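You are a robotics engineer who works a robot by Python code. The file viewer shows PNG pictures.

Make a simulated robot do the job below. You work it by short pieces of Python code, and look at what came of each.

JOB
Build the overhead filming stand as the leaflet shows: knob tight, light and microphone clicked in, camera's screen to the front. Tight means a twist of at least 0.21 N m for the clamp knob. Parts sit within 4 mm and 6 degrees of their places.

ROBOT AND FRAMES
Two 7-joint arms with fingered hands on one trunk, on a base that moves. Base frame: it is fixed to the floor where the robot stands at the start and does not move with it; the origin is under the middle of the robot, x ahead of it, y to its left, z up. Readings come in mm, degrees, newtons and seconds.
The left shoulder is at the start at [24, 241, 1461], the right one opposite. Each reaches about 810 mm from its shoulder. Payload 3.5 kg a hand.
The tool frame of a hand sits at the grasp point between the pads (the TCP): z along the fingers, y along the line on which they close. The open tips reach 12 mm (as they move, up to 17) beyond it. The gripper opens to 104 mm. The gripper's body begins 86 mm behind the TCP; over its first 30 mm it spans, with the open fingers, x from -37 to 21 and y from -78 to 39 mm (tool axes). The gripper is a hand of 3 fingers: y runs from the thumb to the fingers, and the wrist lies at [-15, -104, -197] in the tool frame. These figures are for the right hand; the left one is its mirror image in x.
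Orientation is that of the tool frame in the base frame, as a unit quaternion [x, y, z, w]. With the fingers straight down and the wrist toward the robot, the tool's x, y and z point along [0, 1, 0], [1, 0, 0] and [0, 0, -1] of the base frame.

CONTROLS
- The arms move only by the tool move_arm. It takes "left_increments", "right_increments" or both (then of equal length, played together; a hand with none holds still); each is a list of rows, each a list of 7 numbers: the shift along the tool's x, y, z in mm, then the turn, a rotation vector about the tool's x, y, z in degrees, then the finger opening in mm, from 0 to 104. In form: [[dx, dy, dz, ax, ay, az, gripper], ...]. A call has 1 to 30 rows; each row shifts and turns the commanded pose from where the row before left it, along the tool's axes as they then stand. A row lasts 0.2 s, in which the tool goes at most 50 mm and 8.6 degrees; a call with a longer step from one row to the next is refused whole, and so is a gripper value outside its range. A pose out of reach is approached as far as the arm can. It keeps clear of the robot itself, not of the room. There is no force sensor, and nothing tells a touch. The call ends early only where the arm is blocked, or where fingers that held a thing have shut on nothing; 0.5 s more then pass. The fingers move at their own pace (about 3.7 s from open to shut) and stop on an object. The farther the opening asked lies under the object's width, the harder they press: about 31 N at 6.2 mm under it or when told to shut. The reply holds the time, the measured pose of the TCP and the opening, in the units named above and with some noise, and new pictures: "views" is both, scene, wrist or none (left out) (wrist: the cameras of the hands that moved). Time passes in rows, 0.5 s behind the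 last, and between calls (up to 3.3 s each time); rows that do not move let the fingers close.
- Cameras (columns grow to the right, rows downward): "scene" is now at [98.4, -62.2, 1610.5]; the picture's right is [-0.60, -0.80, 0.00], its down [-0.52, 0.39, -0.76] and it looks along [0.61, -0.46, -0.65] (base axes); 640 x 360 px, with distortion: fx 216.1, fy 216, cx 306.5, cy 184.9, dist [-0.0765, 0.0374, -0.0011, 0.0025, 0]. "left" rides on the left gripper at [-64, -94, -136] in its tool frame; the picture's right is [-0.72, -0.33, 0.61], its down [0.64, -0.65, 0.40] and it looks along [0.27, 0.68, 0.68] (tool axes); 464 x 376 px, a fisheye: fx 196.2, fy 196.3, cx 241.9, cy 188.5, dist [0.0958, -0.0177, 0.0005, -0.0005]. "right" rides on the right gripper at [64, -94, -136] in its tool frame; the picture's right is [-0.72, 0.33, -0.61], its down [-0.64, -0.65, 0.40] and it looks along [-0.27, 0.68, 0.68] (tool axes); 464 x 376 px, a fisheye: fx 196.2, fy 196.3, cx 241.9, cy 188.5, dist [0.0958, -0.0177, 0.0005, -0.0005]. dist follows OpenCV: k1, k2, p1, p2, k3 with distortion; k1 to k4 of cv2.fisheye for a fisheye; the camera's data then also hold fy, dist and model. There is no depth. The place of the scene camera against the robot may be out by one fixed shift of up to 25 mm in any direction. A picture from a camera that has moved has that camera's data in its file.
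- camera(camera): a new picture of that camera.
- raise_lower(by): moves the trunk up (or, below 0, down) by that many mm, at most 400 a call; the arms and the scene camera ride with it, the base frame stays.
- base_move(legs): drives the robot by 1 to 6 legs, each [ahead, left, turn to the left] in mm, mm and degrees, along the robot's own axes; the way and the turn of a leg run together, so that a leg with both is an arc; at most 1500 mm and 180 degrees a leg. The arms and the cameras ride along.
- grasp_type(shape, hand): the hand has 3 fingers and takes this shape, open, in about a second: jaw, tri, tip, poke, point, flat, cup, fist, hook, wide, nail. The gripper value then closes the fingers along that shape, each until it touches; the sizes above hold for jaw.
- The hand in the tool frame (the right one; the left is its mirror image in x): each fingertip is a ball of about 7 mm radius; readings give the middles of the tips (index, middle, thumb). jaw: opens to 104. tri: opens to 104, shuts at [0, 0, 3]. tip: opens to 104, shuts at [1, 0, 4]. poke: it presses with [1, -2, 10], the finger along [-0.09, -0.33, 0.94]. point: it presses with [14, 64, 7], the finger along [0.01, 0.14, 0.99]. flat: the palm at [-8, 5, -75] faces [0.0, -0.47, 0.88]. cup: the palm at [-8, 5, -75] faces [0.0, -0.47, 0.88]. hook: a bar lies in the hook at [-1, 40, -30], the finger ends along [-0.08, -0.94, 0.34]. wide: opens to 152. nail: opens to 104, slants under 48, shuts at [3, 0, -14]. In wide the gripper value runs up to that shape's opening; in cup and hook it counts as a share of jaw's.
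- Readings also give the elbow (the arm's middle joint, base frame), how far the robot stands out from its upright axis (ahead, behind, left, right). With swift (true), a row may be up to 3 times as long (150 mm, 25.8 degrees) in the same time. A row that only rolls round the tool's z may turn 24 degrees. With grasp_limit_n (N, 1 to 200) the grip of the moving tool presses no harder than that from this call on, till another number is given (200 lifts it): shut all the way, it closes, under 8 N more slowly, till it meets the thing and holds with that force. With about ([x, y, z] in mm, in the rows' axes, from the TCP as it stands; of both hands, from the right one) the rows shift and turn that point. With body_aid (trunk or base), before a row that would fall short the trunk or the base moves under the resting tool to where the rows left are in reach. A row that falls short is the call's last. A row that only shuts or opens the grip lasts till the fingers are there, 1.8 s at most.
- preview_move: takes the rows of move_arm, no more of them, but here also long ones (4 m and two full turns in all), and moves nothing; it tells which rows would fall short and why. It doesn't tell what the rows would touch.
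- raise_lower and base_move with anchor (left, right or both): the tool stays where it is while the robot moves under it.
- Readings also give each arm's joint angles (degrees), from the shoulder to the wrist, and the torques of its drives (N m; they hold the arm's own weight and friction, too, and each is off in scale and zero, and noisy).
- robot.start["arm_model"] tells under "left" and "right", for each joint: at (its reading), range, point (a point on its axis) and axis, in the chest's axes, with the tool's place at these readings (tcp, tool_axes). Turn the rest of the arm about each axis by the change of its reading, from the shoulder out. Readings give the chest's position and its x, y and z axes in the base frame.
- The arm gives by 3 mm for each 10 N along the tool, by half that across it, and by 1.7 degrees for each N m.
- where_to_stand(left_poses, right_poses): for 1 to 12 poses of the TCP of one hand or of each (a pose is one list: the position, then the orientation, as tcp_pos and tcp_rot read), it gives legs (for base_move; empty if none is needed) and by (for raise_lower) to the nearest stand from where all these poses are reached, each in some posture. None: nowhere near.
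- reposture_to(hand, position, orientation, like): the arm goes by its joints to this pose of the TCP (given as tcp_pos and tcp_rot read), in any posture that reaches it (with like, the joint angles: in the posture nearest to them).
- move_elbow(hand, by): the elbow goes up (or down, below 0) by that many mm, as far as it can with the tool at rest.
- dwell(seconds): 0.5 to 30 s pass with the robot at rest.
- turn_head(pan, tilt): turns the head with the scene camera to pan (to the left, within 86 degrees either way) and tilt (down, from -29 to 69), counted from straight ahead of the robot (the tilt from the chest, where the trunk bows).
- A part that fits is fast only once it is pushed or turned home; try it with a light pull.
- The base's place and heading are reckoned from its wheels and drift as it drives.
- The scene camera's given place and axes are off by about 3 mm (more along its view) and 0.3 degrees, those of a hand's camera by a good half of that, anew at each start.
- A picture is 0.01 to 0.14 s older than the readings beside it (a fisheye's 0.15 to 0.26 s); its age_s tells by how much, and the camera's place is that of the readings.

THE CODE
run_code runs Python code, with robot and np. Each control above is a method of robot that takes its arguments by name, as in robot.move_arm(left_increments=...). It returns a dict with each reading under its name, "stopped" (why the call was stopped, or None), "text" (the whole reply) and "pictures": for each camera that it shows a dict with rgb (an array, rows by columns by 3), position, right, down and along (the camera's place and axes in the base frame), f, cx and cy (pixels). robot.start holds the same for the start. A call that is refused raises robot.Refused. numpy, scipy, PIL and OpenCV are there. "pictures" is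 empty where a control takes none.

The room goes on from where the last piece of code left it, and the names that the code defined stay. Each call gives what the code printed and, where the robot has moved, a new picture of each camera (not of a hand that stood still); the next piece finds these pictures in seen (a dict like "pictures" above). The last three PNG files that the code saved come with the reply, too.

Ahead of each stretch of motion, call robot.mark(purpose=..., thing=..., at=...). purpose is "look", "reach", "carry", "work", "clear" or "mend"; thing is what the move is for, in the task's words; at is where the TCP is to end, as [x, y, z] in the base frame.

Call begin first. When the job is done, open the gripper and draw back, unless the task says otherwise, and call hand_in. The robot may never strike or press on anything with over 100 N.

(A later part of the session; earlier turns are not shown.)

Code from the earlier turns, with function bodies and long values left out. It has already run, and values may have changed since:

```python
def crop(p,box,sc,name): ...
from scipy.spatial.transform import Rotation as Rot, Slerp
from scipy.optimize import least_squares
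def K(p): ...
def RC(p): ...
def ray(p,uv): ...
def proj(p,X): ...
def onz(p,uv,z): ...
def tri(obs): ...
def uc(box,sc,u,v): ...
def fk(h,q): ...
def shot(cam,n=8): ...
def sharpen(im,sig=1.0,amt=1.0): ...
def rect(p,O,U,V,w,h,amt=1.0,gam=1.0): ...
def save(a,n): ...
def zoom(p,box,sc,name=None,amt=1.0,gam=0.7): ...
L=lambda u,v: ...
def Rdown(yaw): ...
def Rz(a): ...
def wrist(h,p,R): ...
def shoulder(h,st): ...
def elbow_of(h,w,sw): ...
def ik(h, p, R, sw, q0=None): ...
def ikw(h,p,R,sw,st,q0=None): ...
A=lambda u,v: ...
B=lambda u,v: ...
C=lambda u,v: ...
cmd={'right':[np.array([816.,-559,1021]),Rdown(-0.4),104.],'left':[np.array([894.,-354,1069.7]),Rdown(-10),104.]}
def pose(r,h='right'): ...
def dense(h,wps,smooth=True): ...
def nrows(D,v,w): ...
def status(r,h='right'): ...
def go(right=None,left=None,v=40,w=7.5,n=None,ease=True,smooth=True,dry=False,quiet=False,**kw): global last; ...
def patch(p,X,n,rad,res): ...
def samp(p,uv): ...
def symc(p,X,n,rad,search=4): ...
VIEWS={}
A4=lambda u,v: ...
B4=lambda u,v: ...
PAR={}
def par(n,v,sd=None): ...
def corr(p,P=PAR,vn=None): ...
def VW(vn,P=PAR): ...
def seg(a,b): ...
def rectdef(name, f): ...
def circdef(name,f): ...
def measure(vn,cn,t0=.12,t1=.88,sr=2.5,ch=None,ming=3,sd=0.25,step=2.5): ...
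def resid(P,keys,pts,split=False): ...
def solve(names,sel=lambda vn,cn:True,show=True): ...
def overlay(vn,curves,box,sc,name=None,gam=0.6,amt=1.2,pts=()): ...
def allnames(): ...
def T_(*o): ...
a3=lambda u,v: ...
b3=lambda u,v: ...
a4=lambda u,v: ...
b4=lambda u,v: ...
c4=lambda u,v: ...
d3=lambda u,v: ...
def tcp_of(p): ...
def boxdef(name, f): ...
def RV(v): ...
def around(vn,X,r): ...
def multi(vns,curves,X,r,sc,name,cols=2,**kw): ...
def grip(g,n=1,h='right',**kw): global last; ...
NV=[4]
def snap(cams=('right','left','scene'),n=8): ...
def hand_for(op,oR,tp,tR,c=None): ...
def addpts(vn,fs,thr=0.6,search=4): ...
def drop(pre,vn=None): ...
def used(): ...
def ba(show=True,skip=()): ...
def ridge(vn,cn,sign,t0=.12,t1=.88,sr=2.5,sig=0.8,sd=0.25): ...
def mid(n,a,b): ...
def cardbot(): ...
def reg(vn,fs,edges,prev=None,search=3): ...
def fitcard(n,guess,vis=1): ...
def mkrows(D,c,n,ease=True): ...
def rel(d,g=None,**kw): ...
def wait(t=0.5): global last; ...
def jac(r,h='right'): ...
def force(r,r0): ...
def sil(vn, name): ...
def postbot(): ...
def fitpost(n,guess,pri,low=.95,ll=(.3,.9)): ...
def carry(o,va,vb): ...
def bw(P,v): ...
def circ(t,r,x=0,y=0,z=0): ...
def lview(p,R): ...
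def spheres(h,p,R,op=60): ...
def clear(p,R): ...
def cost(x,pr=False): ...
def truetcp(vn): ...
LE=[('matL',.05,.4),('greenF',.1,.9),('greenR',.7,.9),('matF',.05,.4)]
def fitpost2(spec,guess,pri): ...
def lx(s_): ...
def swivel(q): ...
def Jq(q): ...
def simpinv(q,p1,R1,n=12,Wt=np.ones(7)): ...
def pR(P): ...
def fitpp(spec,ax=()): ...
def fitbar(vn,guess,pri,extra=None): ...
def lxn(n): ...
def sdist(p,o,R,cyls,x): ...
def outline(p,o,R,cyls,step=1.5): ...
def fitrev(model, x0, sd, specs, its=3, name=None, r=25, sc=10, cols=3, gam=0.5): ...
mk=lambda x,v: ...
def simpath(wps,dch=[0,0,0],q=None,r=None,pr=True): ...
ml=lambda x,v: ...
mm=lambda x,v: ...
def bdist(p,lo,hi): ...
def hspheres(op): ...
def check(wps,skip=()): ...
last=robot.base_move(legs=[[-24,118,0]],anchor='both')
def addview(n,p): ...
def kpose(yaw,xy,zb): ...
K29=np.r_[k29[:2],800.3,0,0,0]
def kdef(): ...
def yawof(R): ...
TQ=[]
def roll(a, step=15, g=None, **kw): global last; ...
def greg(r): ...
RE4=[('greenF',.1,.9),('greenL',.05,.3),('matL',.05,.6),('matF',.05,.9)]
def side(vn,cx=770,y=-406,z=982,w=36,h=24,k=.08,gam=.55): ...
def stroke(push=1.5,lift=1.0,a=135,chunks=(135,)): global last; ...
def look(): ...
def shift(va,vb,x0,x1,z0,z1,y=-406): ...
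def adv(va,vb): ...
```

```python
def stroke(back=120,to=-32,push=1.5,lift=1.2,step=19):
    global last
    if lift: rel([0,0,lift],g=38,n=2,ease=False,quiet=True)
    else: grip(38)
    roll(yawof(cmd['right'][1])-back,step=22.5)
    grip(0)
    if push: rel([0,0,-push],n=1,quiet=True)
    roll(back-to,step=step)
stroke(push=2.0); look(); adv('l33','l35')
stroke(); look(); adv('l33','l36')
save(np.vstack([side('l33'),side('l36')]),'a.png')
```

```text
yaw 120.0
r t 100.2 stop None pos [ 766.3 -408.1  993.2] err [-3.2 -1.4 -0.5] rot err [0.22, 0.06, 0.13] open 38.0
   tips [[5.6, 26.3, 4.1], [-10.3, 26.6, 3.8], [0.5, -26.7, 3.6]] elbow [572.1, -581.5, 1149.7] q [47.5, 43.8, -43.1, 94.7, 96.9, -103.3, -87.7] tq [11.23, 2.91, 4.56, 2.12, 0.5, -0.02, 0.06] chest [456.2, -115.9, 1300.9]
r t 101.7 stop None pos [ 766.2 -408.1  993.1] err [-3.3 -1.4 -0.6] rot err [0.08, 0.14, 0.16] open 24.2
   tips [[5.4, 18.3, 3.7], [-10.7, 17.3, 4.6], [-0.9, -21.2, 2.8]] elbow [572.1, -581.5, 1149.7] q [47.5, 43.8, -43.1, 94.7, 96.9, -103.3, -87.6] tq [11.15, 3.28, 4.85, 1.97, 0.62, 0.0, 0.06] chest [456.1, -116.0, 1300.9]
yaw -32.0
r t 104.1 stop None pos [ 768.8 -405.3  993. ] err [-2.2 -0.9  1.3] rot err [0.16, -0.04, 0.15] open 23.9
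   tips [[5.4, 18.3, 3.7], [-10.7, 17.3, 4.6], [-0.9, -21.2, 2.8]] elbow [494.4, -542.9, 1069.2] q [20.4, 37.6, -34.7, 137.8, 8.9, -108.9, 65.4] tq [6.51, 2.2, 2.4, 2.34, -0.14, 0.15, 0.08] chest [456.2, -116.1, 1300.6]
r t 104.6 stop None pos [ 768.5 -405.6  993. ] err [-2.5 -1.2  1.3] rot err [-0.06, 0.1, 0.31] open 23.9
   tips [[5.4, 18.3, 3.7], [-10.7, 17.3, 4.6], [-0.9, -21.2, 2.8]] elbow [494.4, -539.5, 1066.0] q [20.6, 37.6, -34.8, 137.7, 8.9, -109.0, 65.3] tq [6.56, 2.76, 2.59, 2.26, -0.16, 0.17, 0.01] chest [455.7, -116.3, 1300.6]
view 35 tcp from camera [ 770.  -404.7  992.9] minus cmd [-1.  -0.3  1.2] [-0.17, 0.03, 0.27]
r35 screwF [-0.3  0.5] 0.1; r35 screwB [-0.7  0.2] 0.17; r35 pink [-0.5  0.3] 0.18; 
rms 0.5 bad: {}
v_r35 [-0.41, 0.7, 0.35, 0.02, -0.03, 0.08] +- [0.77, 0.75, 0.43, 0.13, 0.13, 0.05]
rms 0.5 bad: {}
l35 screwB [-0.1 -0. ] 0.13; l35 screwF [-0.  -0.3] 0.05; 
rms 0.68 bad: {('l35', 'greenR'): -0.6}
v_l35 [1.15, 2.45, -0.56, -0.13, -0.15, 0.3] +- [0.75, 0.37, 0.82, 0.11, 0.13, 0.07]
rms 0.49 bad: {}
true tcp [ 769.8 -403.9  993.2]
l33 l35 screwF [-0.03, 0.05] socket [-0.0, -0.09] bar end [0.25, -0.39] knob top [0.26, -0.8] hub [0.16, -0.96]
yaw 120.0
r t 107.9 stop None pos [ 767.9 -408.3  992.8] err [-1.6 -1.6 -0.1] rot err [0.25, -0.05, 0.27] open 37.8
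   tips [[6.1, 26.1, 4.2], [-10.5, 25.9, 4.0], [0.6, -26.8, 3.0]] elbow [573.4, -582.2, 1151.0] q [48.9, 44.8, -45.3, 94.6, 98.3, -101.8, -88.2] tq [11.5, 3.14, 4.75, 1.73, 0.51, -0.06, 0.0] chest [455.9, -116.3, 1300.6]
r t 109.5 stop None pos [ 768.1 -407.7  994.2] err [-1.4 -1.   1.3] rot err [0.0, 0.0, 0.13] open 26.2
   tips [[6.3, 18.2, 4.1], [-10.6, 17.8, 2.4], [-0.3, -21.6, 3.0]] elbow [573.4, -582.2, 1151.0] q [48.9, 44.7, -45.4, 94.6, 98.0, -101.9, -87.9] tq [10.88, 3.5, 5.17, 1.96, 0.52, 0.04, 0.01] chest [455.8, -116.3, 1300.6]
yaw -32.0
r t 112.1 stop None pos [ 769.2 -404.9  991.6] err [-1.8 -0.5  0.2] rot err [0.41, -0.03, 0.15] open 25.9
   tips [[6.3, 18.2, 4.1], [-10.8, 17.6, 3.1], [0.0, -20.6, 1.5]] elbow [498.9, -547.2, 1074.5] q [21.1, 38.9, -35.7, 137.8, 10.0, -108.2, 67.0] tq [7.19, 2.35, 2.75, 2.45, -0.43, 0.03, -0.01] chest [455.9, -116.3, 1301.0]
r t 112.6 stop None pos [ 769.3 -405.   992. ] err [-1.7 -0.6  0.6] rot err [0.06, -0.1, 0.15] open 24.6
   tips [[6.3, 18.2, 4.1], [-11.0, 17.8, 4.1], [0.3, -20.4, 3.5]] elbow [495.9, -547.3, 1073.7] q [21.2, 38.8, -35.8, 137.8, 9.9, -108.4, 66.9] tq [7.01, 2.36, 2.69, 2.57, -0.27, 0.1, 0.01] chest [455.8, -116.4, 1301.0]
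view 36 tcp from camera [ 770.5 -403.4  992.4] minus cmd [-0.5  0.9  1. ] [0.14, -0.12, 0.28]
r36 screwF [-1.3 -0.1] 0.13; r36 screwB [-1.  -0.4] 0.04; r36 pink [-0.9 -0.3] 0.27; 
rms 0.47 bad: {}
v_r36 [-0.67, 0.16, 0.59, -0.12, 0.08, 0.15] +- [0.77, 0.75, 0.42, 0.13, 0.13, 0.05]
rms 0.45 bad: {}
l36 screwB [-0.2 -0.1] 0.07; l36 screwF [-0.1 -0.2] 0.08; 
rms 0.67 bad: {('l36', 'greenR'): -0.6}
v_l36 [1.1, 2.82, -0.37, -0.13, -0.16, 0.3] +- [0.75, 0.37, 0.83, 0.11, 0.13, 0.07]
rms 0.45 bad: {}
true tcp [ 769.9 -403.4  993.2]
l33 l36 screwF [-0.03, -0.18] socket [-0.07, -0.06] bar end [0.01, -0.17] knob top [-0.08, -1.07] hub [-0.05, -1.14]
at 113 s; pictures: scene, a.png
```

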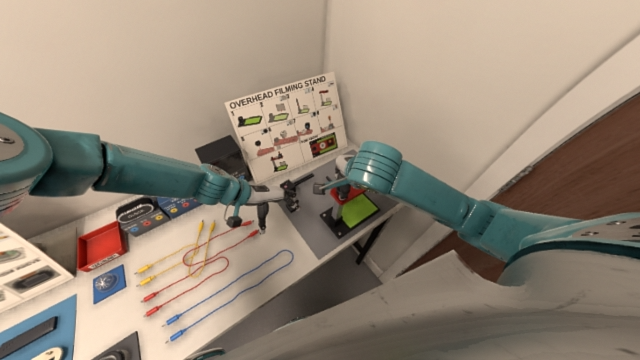

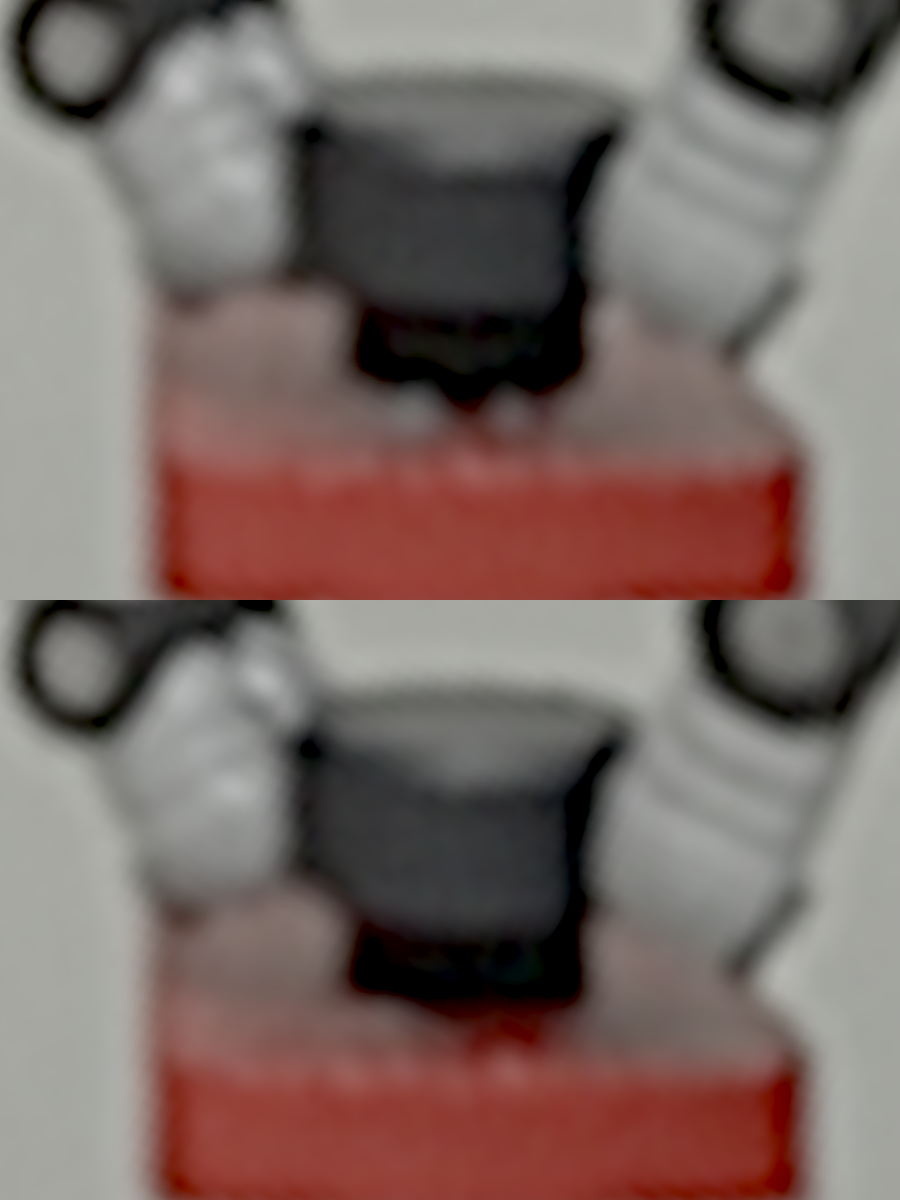

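```python
def stroke(d=(0,0,-.4),back=120,to=-32,step=19):
    global last
    c=cmd['right']
    go(right=[(c[0],c[1],38),(c[0]+d,c[1],38)],n=2,ease=False,quiet=True)
    roll(yawof(cmd['right'][1])-back,step=22.5)
    grip(0)
    roll(back-to,step=step)
stroke(d=(1,-.4,.3)); look(); adv('l33','l37')
stroke(); look(); adv('l33','l38')
save(np.vstack([side('l37'),side('l38')]),'a.png')
```

```text
yaw 120.0
r t 115.8 stop None pos [ 770.2 -406.6  992.6] err [-0.3  0.5  0.9] rot err [0.11, 0.03, 0.27] open 36.7
   tips [[6.3, 26.2, 3.5], [-11.8, 25.7, 3.4], [0.2, -27.0, 3.4]] elbow [569.6, -583.5, 1154.1] q [49.5, 44.9, -46.5, 94.1, 98.6, -101.2, -88.6] tq [11.43, 2.82, 4.69, 1.91, 0.49, -0.06, 0.04] chest [455.7, -116.2, 1301.0]
r t 116.9 stop None pos [ 770.1 -406.2  992.7] err [-0.4  0.9  1. ] rot err [0.0, 0.0, 0.27] open 22.3
   tips [[5.9, 18.2, 4.6], [-11.0, 17.1, 3.5], [-0.2, -22.0, 3.0]] elbow [569.6, -583.5, 1154.1] q [49.5, 44.9, -46.5, 94.3, 98.4, -101.2, -88.2] tq [11.03, 3.62, 5.15, 1.54, 0.21, 0.0, -0.01] chest [455.7, -116.1, 1301.0]
yaw -32.0
r t 119.0 stop None pos [ 768.9 -404.9  992.1] err [-3.1 -0.1  0.4] rot err [0.26, 0.01, -0.0] open 21.6
   tips [[7.7, 16.9, 4.3], [-10.8, 16.0, 3.6], [-0.4, -20.6, 3.0]] elbow [501.4, -554.3, 1082.3] q [22.9, 40.4, -37.9, 137.5, 11.2, -107.9, 69.3] tq [7.93, 2.43, 3.25, 2.7, -0.7, 0.24, 0.01] chest [455.9, -116.4, 1301.0]
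r t 119.6 stop None pos [ 769.2 -405.   992. ] err [-2.8 -0.2  0.3] rot err [0.0, 0.0, 0.31] open 22.1
   tips [[7.7, 16.9, 4.3], [-10.9, 17.0, 4.3], [0.8, -20.7, 3.0]] elbow [501.4, -554.3, 1082.3] q [23.0, 40.4, -38.0, 137.4, 11.3, -107.9, 69.0] tq [7.8, 2.81, 3.37, 2.84, -0.61, 0.36, 0.03] chest [455.8, -116.5, 1301.0]
view 37 tcp from camera [ 770.  -405.5  992.1] minus cmd [-2.  -0.7  0.4] [0.03, 0.21, 0.25]
r37 screwF [-0.5  1.3] 0.21; r37 screwB [-0.6  1. ] 0.17; r37 pink [-0.5  0.9] 0.21; 
rms 0.47 bad: {}
v_r37 [0.5, 0.67, 0.08, 0.02, -0.09, 0.14] +- [0.77, 0.75, 0.42, 0.13, 0.13, 0.05]
rms 0.47 bad: {}
l37 screwB [-0.1 -0.1] 0.09; l37 screwF [-0.1 -0.3] 0.05; 
rms 0.67 bad: {('l37', 'greenR'): -0.6}
v_l37 [1.14, 2.58, -0.54, -0.13, -0.16, 0.29] +- [0.75, 0.37, 0.82, 0.11, 0.13, 0.07]
rms 0.47 bad: {}
true tcp [ 771.  -404.7  992.2]
l33 l37 screwF [-0.03, 0.04] socket [0.06, 0.02] bar end [1.13, -0.18] knob top [1.31, -1.5] hub [1.2, -1.43]
yaw 120.0
r t 122.8 stop None pos [ 769.8 -408.7  990.2] err [-0.7 -1.6 -1.1] rot err [0.2, -0.3, 0.02] open 37.4
   tips [[6.1, 25.9, 3.4], [-11.7, 26.4, 3.5], [0.4, -27.1, 2.7]] elbow [572.1, -584.7, 1160.6] q [50.2, 45.7, -48.0, 94.3, 99.2, -99.9, -88.8] tq [11.45, 2.65, 4.82, 1.74, 0.51, -0.05, 0.06] chest [455.9, -116.2, 1301.0]
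r t 124.2 stop None pos [ 769.3 -408.7  990.5] err [-1.2 -1.6 -0.8] rot err [-0.22, -0.06, 0.02] open 22.3
   tips [[6.1, 19.5, 4.2], [-11.2, 18.2, 4.0], [0.2, -20.2, 2.3]] elbow [572.1, -584.7, 1160.6] q [50.3, 45.6, -48.1, 94.3, 99.1, -100.1, -88.4] tq [11.56, 2.89, 5.11, 1.97, 0.69, 0.03, 0.03] chest [455.8, -116.3, 1301.0]
yaw -32.0
r t 126.2 stop None pos [ 769.7 -405.2  991.8] err [-2.3 -0.4  0.5] rot err [0.11, -0.2, -0.0] open 21.7
   tips [[6.7, 18.1, 4.5], [-11.7, 18.8, 4.3], [-1.1, -19.9, 3.4]] elbow [500.2, -559.7, 1084.8] q [23.9, 41.7, -39.4, 137.6, 12.0, -107.4, 71.0] tq [8.46, 2.92, 3.78, 2.53, -1.0, 0.15, 0.07] chest [455.9, -116.3, 1301.0]
r t 126.7 stop None pos [ 769.6 -405.1  991.7] err [-2.4 -0.3  0.4] rot err [0.0, 0.0, -0.0] open 21.7
   tips [[6.7, 18.1, 4.5], [-11.7, 18.8, 4.3], [-1.1, -19.9, 3.4]] elbow [500.8, -560.0, 1084.8] q [24.1, 41.5, -39.6, 137.5, 11.8, -107.7, 70.9] tq [8.21, 2.73, 3.8, 2.52, -0.74, 0.15, 0.01] chest [455.8, -116.4, 1301.0]
view 38 tcp from camera [ 770.4 -405.5  992.4] minus cmd [-1.6 -0.7  1.1] [-0.15, 0.02, -0.09]
r38 screwF [-0.3  0.8] 0.12; r38 screwB [-0.3  0.4] 0.04; r38 pink [-0.4  0.4] 0.19; 
rms 0.4 bad: {}
v_r38 [-0.23, 0.54, -0.3, 0.03, -0.07, 0.14] +- [0.76, 0.75, 0.42, 0.13, 0.13, 0.05]
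rms 0.42 bad: {}
l38 screwB [-0.1 -0.1] 0.07; l38 screwF [-0.  -0.1] 0.18; 
rms 0.67 bad: {('l38', 'greenR'): -0.7}
v_l38 [1.41, 2.89, -0.34, -0.14, -0.15, 0.27] +- [0.76, 0.36, 0.83, 0.11, 0.13, 0.07]
rms 0.46 bad: {}
true tcp [ 770.6 -404.8  992.1]
l33 l38 screwF [-0.1, -0.45] socket [-0.08, -0.01] bar end [1.08, 0.6] knob top [1.6, -1.65] hub [1.01, -1.22]
at 127 s; pictures: scene, a.png
```

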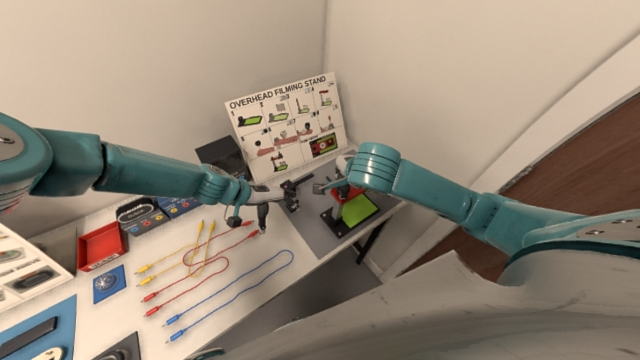

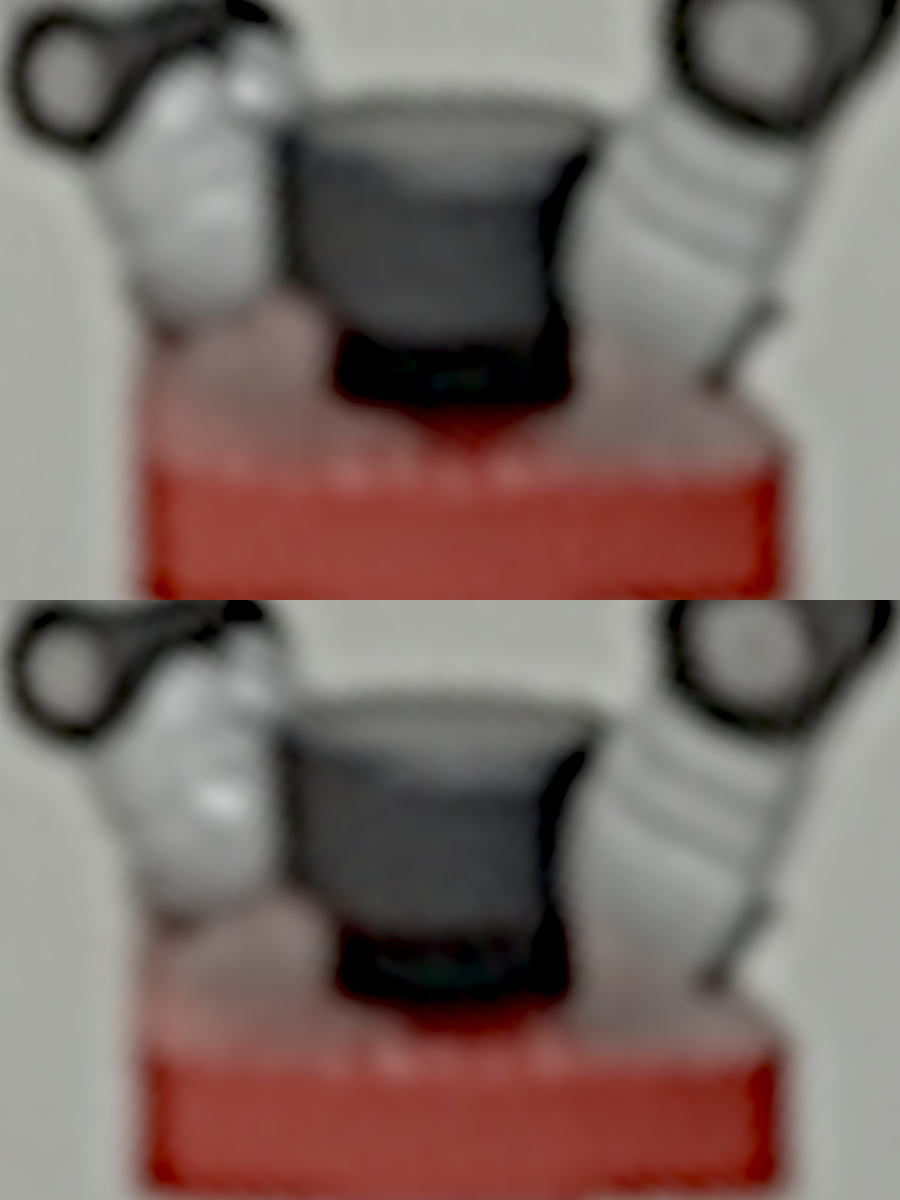

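```python
stroke(d=(-.3,0,-.6)); look(); adv('l33','l39')
save(np.vstack([side('l38'),side('l39')]),'a.png')
```

```text
yaw 120.0
r t 130.0 stop None pos [ 768.4 -408.3  991. ] err [-1.8 -1.2  0.3] rot err [0.28, -0.16, 0.02] open 36.8
   tips [[6.4, 26.0, 4.4], [-11.2, 26.1, 4.5], [0.4, -27.2, 3.0]] elbow [572.9, -587.8, 1161.1] q [50.9, 46.2, -49.2, 94.4, 99.8, -99.1, -88.6] tq [11.32, 2.57, 4.55, 1.64, 0.51, -0.05, 0.05] chest [455.4, -117.5, 1301.4]
r t 131.5 stop None pos [ 768.4 -408.2  990.5] err [-1.8 -1.1 -0.2] rot err [-0.03, 0.11, -0.2] open 23.1
   tips [[6.2, 17.8, 4.0], [-11.6, 17.3, 4.2], [0.2, -21.2, 4.2]] elbow [572.9, -587.8, 1161.1] q [50.9, 46.1, -49.3, 94.4, 99.7, -99.3, -88.4] tq [11.35, 2.89, 5.27, 1.67, 0.68, 0.03, 0.0] chest [455.9, -117.3, 1301.4]
yaw -32.0
r t 133.6 stop None pos [ 769.3 -406.   989.8] err [-2.4 -1.2 -0.9] rot err [0.07, -0.36, -0.1] open 23.2
   tips [[5.2, 17.3, 4.2], [-11.6, 17.3, 4.2], [0.3, -21.2, 3.3]] elbow [504.0, -564.3, 1087.7] q [24.6, 42.5, -40.6, 137.5, 12.3, -107.0, 72.2] tq [7.9, 2.95, 3.62, 2.59, -0.81, 0.09, 0.01] chest [455.8, -116.9, 1300.7]
r t 134.1 stop None pos [ 769.7 -405.8  989.7] err [-2. -1. -1.] rot err [-0.1, -0.06, -0.1] open 23.2
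   tips [[5.2, 17.3, 4.2], [-11.6, 17.3, 4.2], [0.3, -21.2, 3.3]] elbow [500.9, -561.2, 1088.8] q [24.9, 42.2, -40.8, 137.4, 12.2, -107.4, 72.0] tq [8.08, 2.75, 3.69, 2.67, -0.67, 0.14, 0.02] chest [455.7, -117.0, 1300.7]
view 39 tcp from camera [ 771.5 -405.7  991.9] minus cmd [-0.2 -0.9  1.2] [-0.15, -0.11, -0.01]
r39 screwF [-0.2  0.2] 0.26; r39 screwB [-0.3 -0.2] 0.16; r39 pink [-0.1 -0.6] 0.21; 
rms 0.45 bad: {}
v_r39 [-0.54, 0.89, -0.99, -0.0, 0.05, 0.06] +- [0.76, 0.74, 0.42, 0.13, 0.13, 0.05]
rms 0.45 bad: {}
l39 screwB [-0.1 -0.1] 0.09; l39 screwF [ 0. -0.] 0.19; 
rms 0.68 bad: {('l39', 'greenR'): -0.7}
v_l39 [1.28, 2.9, -0.27, -0.14, -0.15, 0.3] +- [0.76, 0.36, 0.83, 0.11, 0.13, 0.07]
rms 0.47 bad: {}
true tcp [ 771.  -404.7  990.8]
l33 l39 screwF [-0.1, -0.52] socket [-0.08, 0.13] bar end [1.18, -0.13] knob top [1.12, -2.24] hub [0.86, -1.72]
at 134 s; pictures: scene, a.png
```

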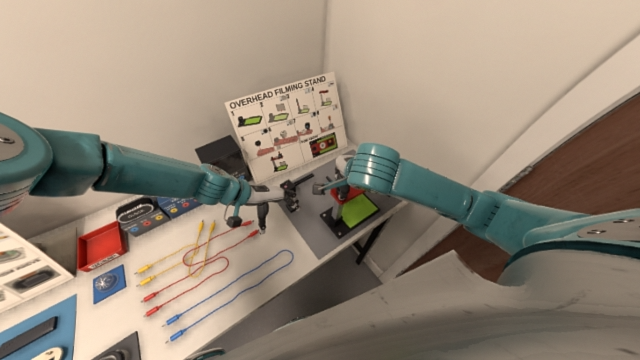

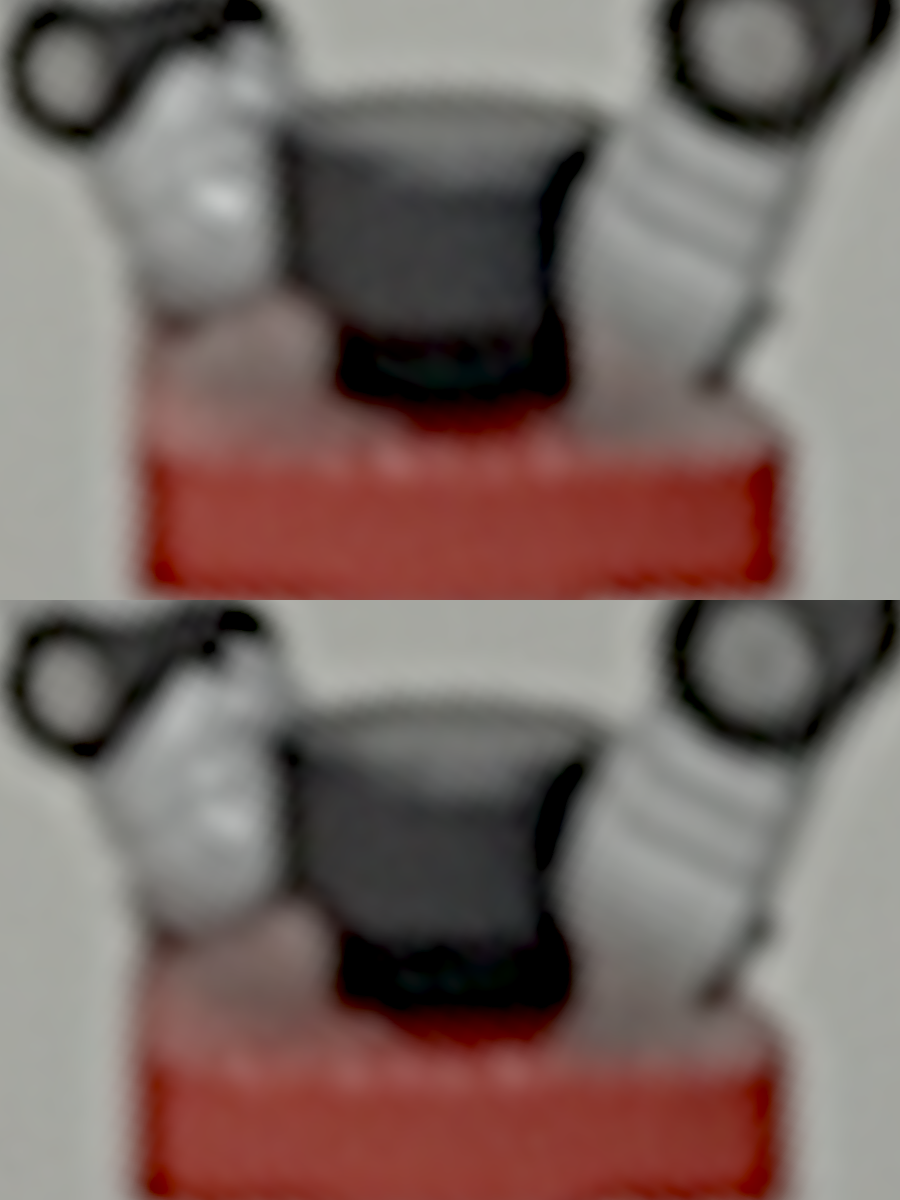

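```python
stroke(d=(0,0,-.3)); look(); adv('l33','l40')
save(np.vstack([side('l39'),side('l40')]),'a.png')
```

```text
yaw 120.0
r t 137.3 stop None pos [ 767.1 -407.4  990.2] err [-3.1 -0.3 -0.2] rot err [0.11, 0.03, 0.38] open 36.5
   tips [[6.8, 25.7, 4.6], [-10.3, 26.0, 3.7], [-0.6, -27.5, 2.1]] elbow [574.1, -590.9, 1162.8] q [51.4, 46.4, -50.1, 94.4, 100.2, -98.8, -88.8] tq [11.39, 2.92, 4.82, 1.63, 0.49, -0.07, 0.04] chest [455.7, -116.9, 1300.7]
r t 138.6 stop None pos [ 767.1 -407.6  990.2] err [-3.1 -0.5 -0.2] rot err [-0.14, 0.08, 0.02] open 21.6
   tips [[6.8, 17.8, 4.4], [-11.5, 16.7, 3.0], [0.6, -21.8, 2.3]] elbow [574.1, -590.9, 1162.8] q [51.5, 46.4, -50.2, 94.5, 100.1, -98.8, -88.4] tq [10.96, 3.51, 5.01, 1.5, 0.39, 0.04, 0.01] chest [455.6, -116.9, 1300.7]
yaw -32.0
r t 140.7 stop None pos [ 771.1 -406.4  990.7] err [-0.6 -1.6  0.3] rot err [0.27, -0.25, -0.1] open 20.5
   tips [[5.8, 15.5, 4.2], [-11.5, 16.7, 3.0], [0.6, -21.8, 2.3]] elbow [504.8, -569.9, 1098.2] q [26.4, 44.0, -42.6, 137.4, 13.9, -106.5, 74.4] tq [7.2, 3.06, 3.4, 2.93, -0.53, -0.04, 0.03] chest [455.8, -116.1, 1302.2]
r t 141.2 stop None pos [ 771.  -406.3  990.6] err [-0.7 -1.5  0.2] rot err [0.1, 0.06, -0.1] open 20.1
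   tips [[6.3, 16.0, 4.8], [-11.5, 16.7, 3.0], [1.2, -21.0, 3.0]] elbow [504.8, -568.6, 1098.7] q [26.5, 43.9, -42.7, 137.4, 13.9, -106.6, 74.2] tq [7.73, 2.67, 3.38, 2.74, -0.32, 0.03, -0.02] chest [455.8, -116.2, 1302.2]
view 40 tcp from camera [ 770.9 -405.1  990.5] minus cmd [-0.9 -0.3  0.1] [0.12, 0.04, 0.03]
r40 screwF [-1.1  0.5] 0.2; r40 screwB [-1.2  0.1] 0.14; r40 pink [-1.2  0.2] 0.19; 
rms 0.41 bad: {}
v_r40 [-0.33, 0.15, 0.69, -0.06, -0.01, 0.03] +- [0.76, 0.75, 0.42, 0.13, 0.13, 0.05]
rms 0.42 bad: {}
l40 screwB [-0.1 -0. ] 0.07; l40 screwF [-0.1 -0.1] 0.12; 
rms 0.68 bad: {('l40', 'greenR'): -0.6}
v_l40 [1.16, 2.71, -0.37, -0.14, -0.14, 0.3] +- [0.76, 0.36, 0.83, 0.11, 0.13, 0.07]
rms 0.47 bad: {}
true tcp [ 770.6 -405.   991.3]
l33 l40 screwF [-0.13, -0.3] socket [-0.22, -0.07] bar end [-0.21, -0.36] knob top [0.71, -2.08] hub [-0.47, -1.95]
at 141 s; pictures: scene, right, a.png
```

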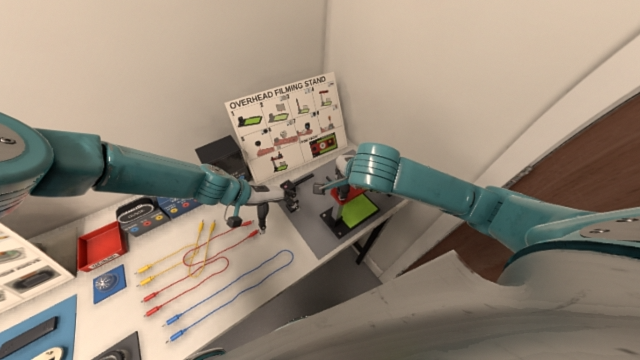

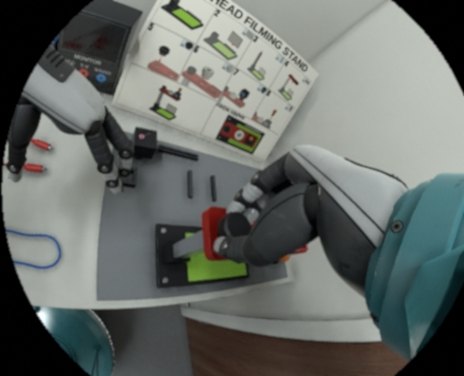

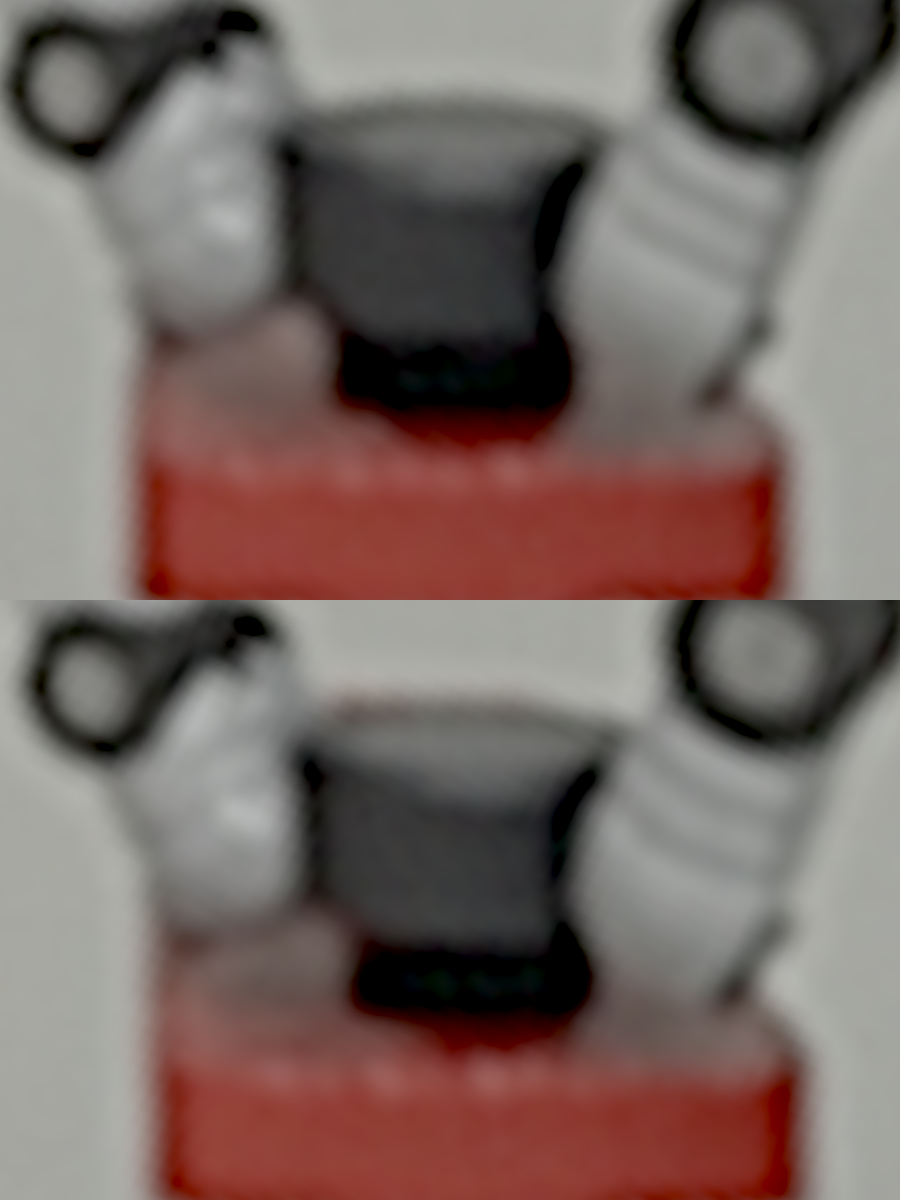

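```python
def yerr(r): return Rot.from_matrix(pose(r)[1]@cmd['right'][1].T).as_rotvec(degrees=True)[2]
def stroke2(d=(0,0,-.3),back=112,n=4,ch=36):
    c=cmd['right']
    go(right=[(c[0],c[1],38),(c[0]+d,c[1],38)],n=2,ease=False,quiet=True)
    roll(yawof(cmd['right'][1])-back,step=22.5); grip(0)
    for i in range(n):
        roll(ch,step=12)
        if last['stopped'] or abs(last['right_joint torques'][6]-.03)>.17: break
stroke2(); wait(); snap()
save(np.vstack([side('l40'),side('l41')]),'a.png')
```

```text
yaw 112.0
r t 144.5 stop None pos [ 767.6 -407.4  990.8] err [-2.5 -0.5  0.7] rot err [0.0, 0.0, -0.1] open 36.1
   tips [[5.5, 25.7, 4.8], [-11.1, 26.2, 3.6], [1.5, -26.8, 3.4]] elbow [559.9, -598.8, 1167.8] q [50.4, 49.3, -50.3, 96.7, 101.0, -92.8, -82.6] tq [11.1, 3.03, 4.96, 1.99, 0.52, 0.06, 0.06] chest [455.3, -116.2, 1302.2]
r t 146.0 stop None pos [ 767.6 -407.4  990.4] err [-2.5 -0.5  0.3] rot err [-0.02, 0.11, -0.32] open 22.0
   tips [[6.1, 17.0, 4.1], [-11.6, 17.4, 4.0], [0.3, -21.9, 2.3]] elbow [562.6, -596.8, 1169.1] q [50.3, 49.3, -50.3, 96.8, 100.9, -92.8, -82.4] tq [11.19, 3.59, 5.42, 1.64, 0.47, 0.11, 0.01] chest [455.5, -116.1, 1302.2]
yaw 76.0
r t 147.2 stop None pos [ 767.4 -407.2  988.8] err [-2.4 -1.1 -1.3] rot err [-0.11, 0.01, -0.25] open 20.6
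   tips [[6.8, 15.5, 4.4], [-11.3, 17.7, 4.6], [-0.7, -20.8, 3.0]] elbow [499.8, -624.1, 1178.3] q [39.8, 60.3, -44.6, 111.1, 94.0, -69.2, -50.3] tq [8.67, 5.43, 5.7, 1.82, 0.48, 0.3, 0.0] chest [455.9, -116.0, 1302.2]
yaw 40.0
r t 148.2 stop None pos [ 767.5 -406.7  988.6] err [-2.6 -1.5 -1.5] rot err [-0.06, 0.15, -0.16] open 20.6
   tips [[6.8, 15.5, 4.4], [-11.3, 17.7, 4.6], [-0.7, -20.8, 3.0]] elbow [467.6, -636.1, 1189.5] q [31.4, 67.3, -42.8, 126.0, 67.0, -54.9, -1.2] tq [7.15, 6.01, 5.4, 1.75, -0.16, 0.4, 0.07] chest [455.5, -116.0, 1302.2]
yaw 4.0
r t 149.3 stop None pos [ 769.4 -407.3  990.7] err [-1.4 -2.6  0.6] rot err [-0.24, -0.09, -0.19] open 20.6
   tips [[6.8, 15.5, 4.4], [-11.3, 17.7, 4.6], [-0.7, -20.8, 3.0]] elbow [466.8, -621.6, 1158.0] q [24.9, 61.0, -40.2, 136.8, 33.3, -73.2, 47.4] tq [7.1, 4.73, 4.93, 2.21, -0.8, 0.25, 0.08] chest [455.8, -116.1, 1302.2]
yaw -32.0
r t 150.4 stop None pos [ 770.4 -405.6  990.8] err [-1.3 -0.8  0.7] rot err [-0.1, -0.06, -0.36] open 20.6
   tips [[6.8, 15.5, 4.4], [-11.3, 17.7, 4.6], [-0.7, -20.8, 3.0]] elbow [506.9, -572.0, 1096.0] q [27.3, 44.2, -43.9, 137.3, 13.8, -106.8, 75.1] tq [8.81, 2.82, 4.07, 2.77, -0.99, 0.16, 0.09] chest [455.9, -116.2, 1301.8]
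r t 150.9 stop None pos [ 770.1 -405.3  990.4] err [-1.6 -0.5  0.3] rot err [-0.2, -0.11, -0.26] open 22.0
   tips [[6.2, 16.0, 4.9], [-11.0, 16.1, 3.9], [0.6, -20.8, 3.7]] elbow [508.2, -568.2, 1097.0] q [27.3, 44.2, -44.0, 137.4, 13.6, -106.8, 75.1] tq [7.69, 3.45, 3.86, 2.88, -0.48, 0.12, 0.0] chest [455.9, -116.2, 1301.8]
view 41 tcp from camera [ 770.  -404.7  989.9] minus cmd [-1.8  0.1 -0.2] [-0.21, -0.24, -0.23]
at 151 s; pictures: scene, a.png
```

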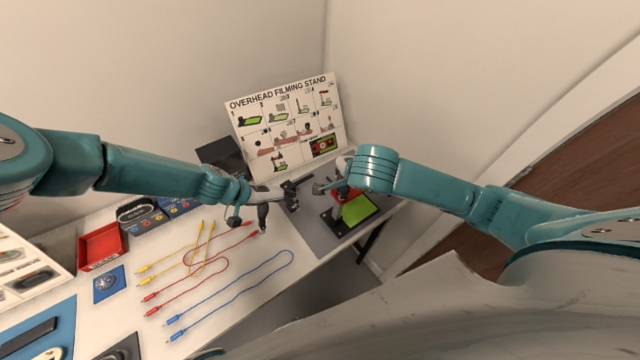

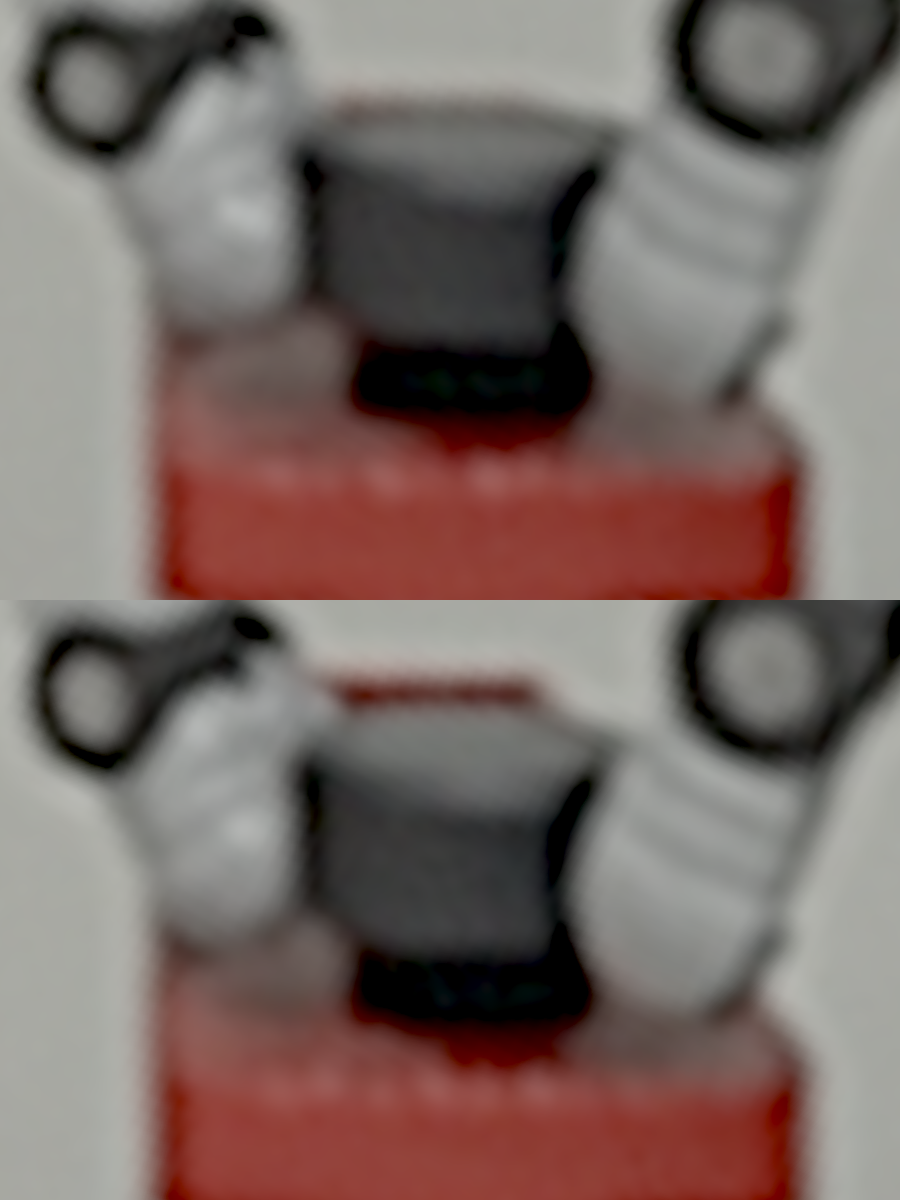

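```python
stroke2(d=(0,0,-.2)); wait(); snap()
save(np.vstack([side('l41'),side('l42')]),'a.png')
```

```text
yaw 112.0
r t 154.1 stop None pos [ 768.1 -407.8  990.8] err [-2.  -0.9  0.9] rot err [0.09, 0.13, -0.1] open 36.8
   tips [[6.5, 26.2, 3.4], [-10.5, 25.8, 4.0], [0.1, -27.2, 3.2]] elbow [557.3, -601.2, 1171.3] q [50.8, 49.6, -51.0, 96.8, 101.3, -92.5, -82.9] tq [11.23, 2.95, 4.75, 1.86, 0.55, -0.05, 0.03] chest [455.7, -116.0, 1301.8]
r t 155.6 stop None pos [ 768.  -407.8  990.7] err [-2.1 -0.9  0.8] rot err [0.09, 0.13, -0.1] open 23.4
   tips [[6.5, 18.1, 3.9], [-11.6, 19.1, 3.8], [0.2, -19.9, 3.0]] elbow [557.3, -601.2, 1171.3] q [50.8, 49.6, -51.0, 96.8, 101.3, -92.5, -82.8] tq [10.97, 3.47, 5.24, 1.99, 0.66, 0.07, 0.03] chest [455.6, -116.1, 1301.8]
yaw 76.0
r t 156.6 stop None pos [ 767.5 -407.1  989.7] err [-2.3 -1.  -0.2] rot err [0.11, -0.01, -0.14] open 21.6
   tips [[6.5, 18.1, 3.9], [-11.6, 19.1, 3.8], [0.2, -19.9, 3.0]] elbow [503.9, -628.4, 1182.0] q [41.8, 61.3, -47.2, 110.9, 95.3, -68.0, -50.9] tq [8.93, 4.67, 5.95, 1.69, 0.47, 0.29, 0.05] chest [455.3, -116.1, 1301.8]
yaw 40.0
r t 157.5 stop None pos [ 767.8 -406.1  989.8] err [-2.3 -0.9 -0.1] rot err [-0.16, 0.2, -0.16] open 22.7
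   tips [[6.5, 18.4, 4.2], [-11.6, 19.1, 3.8], [1.4, -19.5, 2.6]] elbow [464.0, -640.8, 1197.6] q [33.9, 68.5, -46.0, 126.0, 67.4, -53.3, -0.7] tq [7.15, 5.08, 5.4, 1.69, -0.06, 0.42, 0.05] chest [455.5, -116.0, 1301.8]
yaw 4.0
r t 158.6 stop None pos [ 767.9 -405.6  990.2] err [-2.9 -0.9  0.3] rot err [-0.08, -0.08, -0.35] open 22.8
   tips [[6.5, 18.4, 4.2], [-11.6, 19.1, 3.8], [1.4, -19.5, 2.6]] elbow [468.8, -622.7, 1165.0] q [27.4, 62.2, -43.1, 136.9, 33.5, -72.6, 49.3] tq [8.22, 4.61, 5.41, 2.45, -0.6, 0.35, 0.07] chest [455.7, -116.1, 1301.7]
yaw -32.0
r t 159.5 stop None pos [ 768.9 -406.   990.4] err [-2.8 -1.2  0.5] rot err [0.1, 0.06, -0.2] open 22.8
   tips [[6.5, 18.4, 4.2], [-11.6, 19.1, 3.8], [1.4, -19.5, 2.6]] elbow [510.7, -570.5, 1101.7] q [28.2, 45.1, -45.0, 137.5, 14.8, -106.4, 76.3] tq [8.44, 2.9, 3.87, 2.35, -0.97, 0.06, 0.0] chest [456.0, -115.8, 1301.8]
r t 160.0 stop None pos [ 768.8 -406.   990.4] err [-2.9 -1.2  0.5] rot err [0.1, 0.06, -0.1] open 22.8
   tips [[6.5, 18.4, 4.2], [-11.6, 19.1, 3.8], [1.4, -19.5, 2.6]] elbow [510.7, -570.5, 1101.7] q [28.3, 45.1, -45.1, 137.4, 14.8, -106.4, 76.1] tq [8.27, 3.23, 3.94, 2.55, -0.74, 0.15, 0.02] chest [455.7, -116.1, 1301.8]
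view 42 tcp from camera [ 770.  -404.8  989.6] minus cmd [-1.7 -0.1 -0.3] [-0.04, 0.05, -0.05]
at 160 s; pictures: scene, a.png
```

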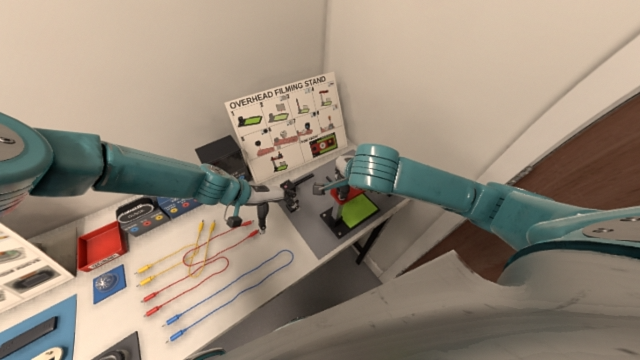

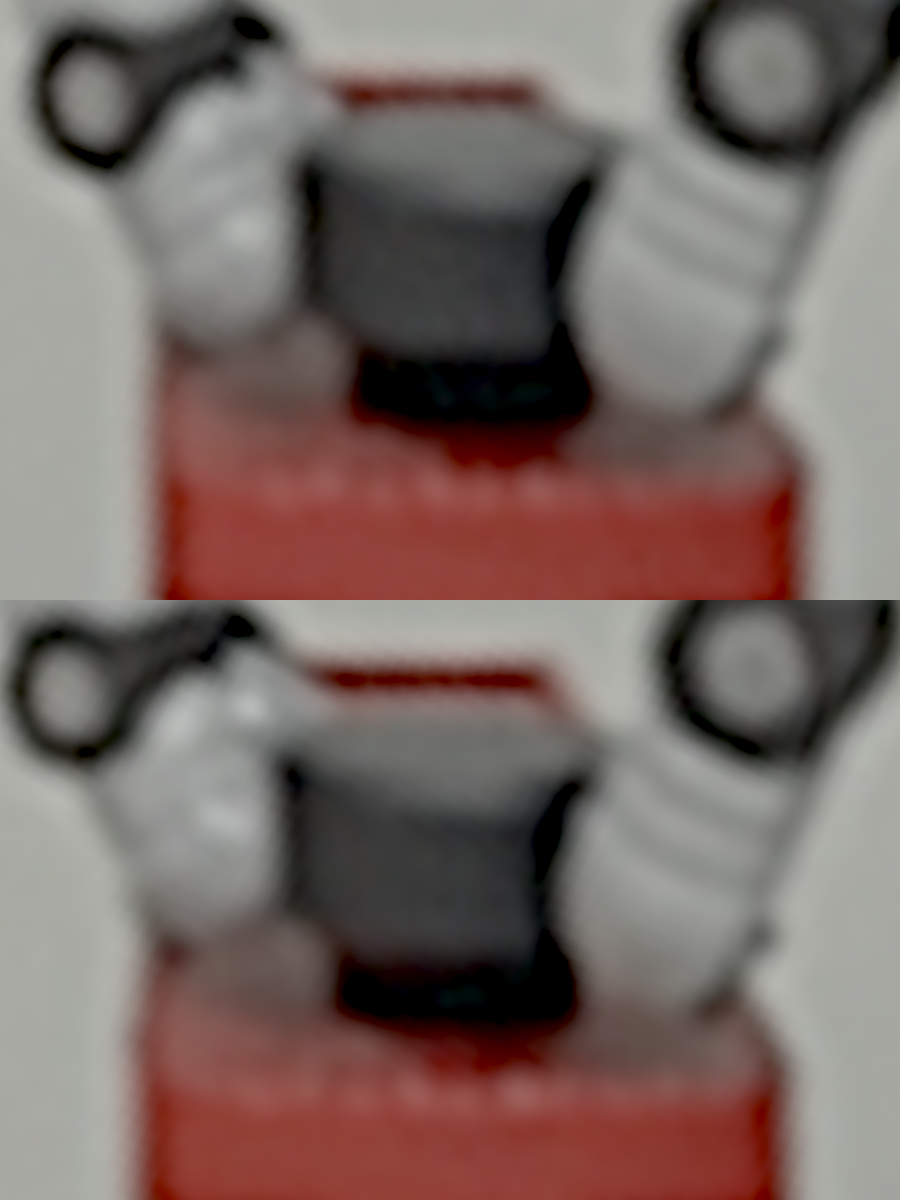

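```python
stroke2(d=(0,0,-.2),n=6,ch=24); wait(); snap()
save(np.vstack([side('l42'),side('l43')]),'a.png')
```

```text
yaw 112.0
r t 163.4 stop None pos [ 768.7 -407.7  990.5] err [-1.4 -0.8  0.8] rot err [0.13, -0.09, -0.21] open 36.2
   tips [[6.0, 26.4, 4.1], [-11.0, 26.4, 3.7], [-0.1, -27.0, 2.8]] elbow [560.3, -601.2, 1173.6] q [51.7, 50.3, -52.7, 96.9, 102.0, -91.2, -83.1] tq [11.18, 2.9, 5.1, 1.74, 0.53, 0.0, 0.07] chest [455.7, -115.9, 1302.4]
r t 164.7 stop None pos [ 768.6 -408.1  990.3] err [-1.5 -1.2  0.6] rot err [-0.11, -0.02, -0.32] open 24.9
   tips [[5.3, 18.8, 4.1], [-11.2, 18.6, 3.5], [-0.4, -18.8, 2.9]] elbow [560.3, -601.2, 1173.6] q [51.7, 50.2, -52.7, 97.0, 101.8, -91.3, -82.7] tq [10.73, 3.21, 5.4, 1.76, 0.73, 0.1, 0.03] chest [455.5, -116.1, 1302.4]
yaw 88.0
r t 165.6 stop None pos [ 767.4 -407.4  989.4] err [-2.4 -1.  -0.3] rot err [-0.0, -0.23, -0.06] open 24.2
   tips [[5.3, 18.8, 4.1], [-11.2, 18.6, 3.5], [-0.6, -18.6, 3.0]] elbow [523.5, -622.1, 1180.6] q [45.0, 57.6, -48.7, 106.0, 98.9, -75.8, -62.8] tq [9.99, 4.21, 6.33, 1.72, 0.88, 0.5, 0.03] chest [455.5, -116.2, 1302.4]
yaw 64.0
r t 166.4 stop None pos [ 766.8 -405.1  990. ] err [-3.   0.7  0.3] rot err [0.03, 0.11, 0.23] open 24.2
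   tips [[5.9, 17.9, 3.7], [-12.2, 19.1, 3.5], [-1.9, -19.1, 2.4]] elbow [486.2, -637.2, 1191.6] q [40.5, 65.1, -48.7, 116.2, 89.5, -60.0, -36.9] tq [9.11, 4.92, 6.8, 1.62, 0.45, 0.92, 0.04] chest [455.8, -117.2, 1301.3]
yaw 40.0
r t 167.2 stop None pos [ 767.4 -404.1  988.9] err [-2.7  1.1 -0.8] rot err [0.1, 0.21, 0.2] open 24.0
   tips [[5.9, 17.9, 3.7], [-12.2, 19.1, 3.5], [-2.2, -20.3, 2.8]] elbow [467.2, -640.9, 1201.5] q [35.8, 68.9, -48.2, 126.0, 67.9, -52.6, -0.6] tq [8.15, 5.62, 6.46, 1.36, -0.64, 0.84, 0.13] chest [455.4, -117.0, 1301.4]
yaw 16.0
r t 168.1 stop None pos [ 768.5 -401.9  991.6] err [-2.1  3.   1.9] rot err [0.11, -0.23, 0.01] open 23.2
   tips [[6.0, 14.6, 3.5], [-10.4, 20.4, 4.7], [4.6, -16.8, 1.2]] elbow [466.4, -635.5, 1185.5] q [30.4, 66.6, -45.9, 134.4, 42.5, -61.5, 36.5] tq [8.27, 7.24, 6.77, 0.42, -2.05, -0.31, -0.07] chest [456.5, -116.2, 1301.4]
yaw -8.0
r t 168.9 stop None pos [ 770.2 -400.7  990. ] err [-0.9  4.   0.3] rot err [0.46, -0.36, 0.3] open 23.3
   tips [[7.2, 15.7, 2.5], [-9.4, 21.0, 4.8], [-1.6, -18.7, 2.2]] elbow [484.1, -612.2, 1147.8] q [28.6, 57.7, -45.3, 138.4, 26.4, -82.6, 61.0] tq [7.6, 7.95, 6.4, 0.63, -2.23, -1.14, -0.1] chest [456.8, -116.0, 1301.4]
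yaw -32.0
r t 169.8 stop None pos [ 770.9 -404.6  990.3] err [-0.8  0.2  0.6] rot err [0.12, -0.46, -0.1] open 24.6
   tips [[7.7, 16.7, 3.4], [-10.1, 19.5, 4.8], [-2.3, -19.9, 3.0]] elbow [512.7, -579.0, 1109.2] q [30.3, 46.5, -47.6, 137.4, 15.7, -105.4, 78.6] tq [8.61, 4.67, 4.71, 1.71, -1.5, -0.58, 0.05] chest [455.9, -115.7, 1301.2]
r t 170.3 stop None pos [ 771.1 -404.7  990.4] err [-0.6  0.1  0.7] rot err [-0.03, -0.41, -0.1] open 24.2
   tips [[6.9, 18.1, 4.1], [-11.2, 19.6, 3.4], [-0.7, -20.1, 2.7]] elbow [512.7, -579.0, 1109.2] q [30.4, 46.5, -47.7, 137.3, 15.6, -105.5, 78.5] tq [8.33, 4.72, 4.6, 2.04, -1.24, -0.52, 0.06] chest [455.8, -115.8, 1301.2]
view 43 tcp from camera [ 770.8 -404.6  990.1] minus cmd [-0.9  0.1  0.4] [0.04, -0.34, -0.06]
at 170 s; pictures: scene, a.png
```

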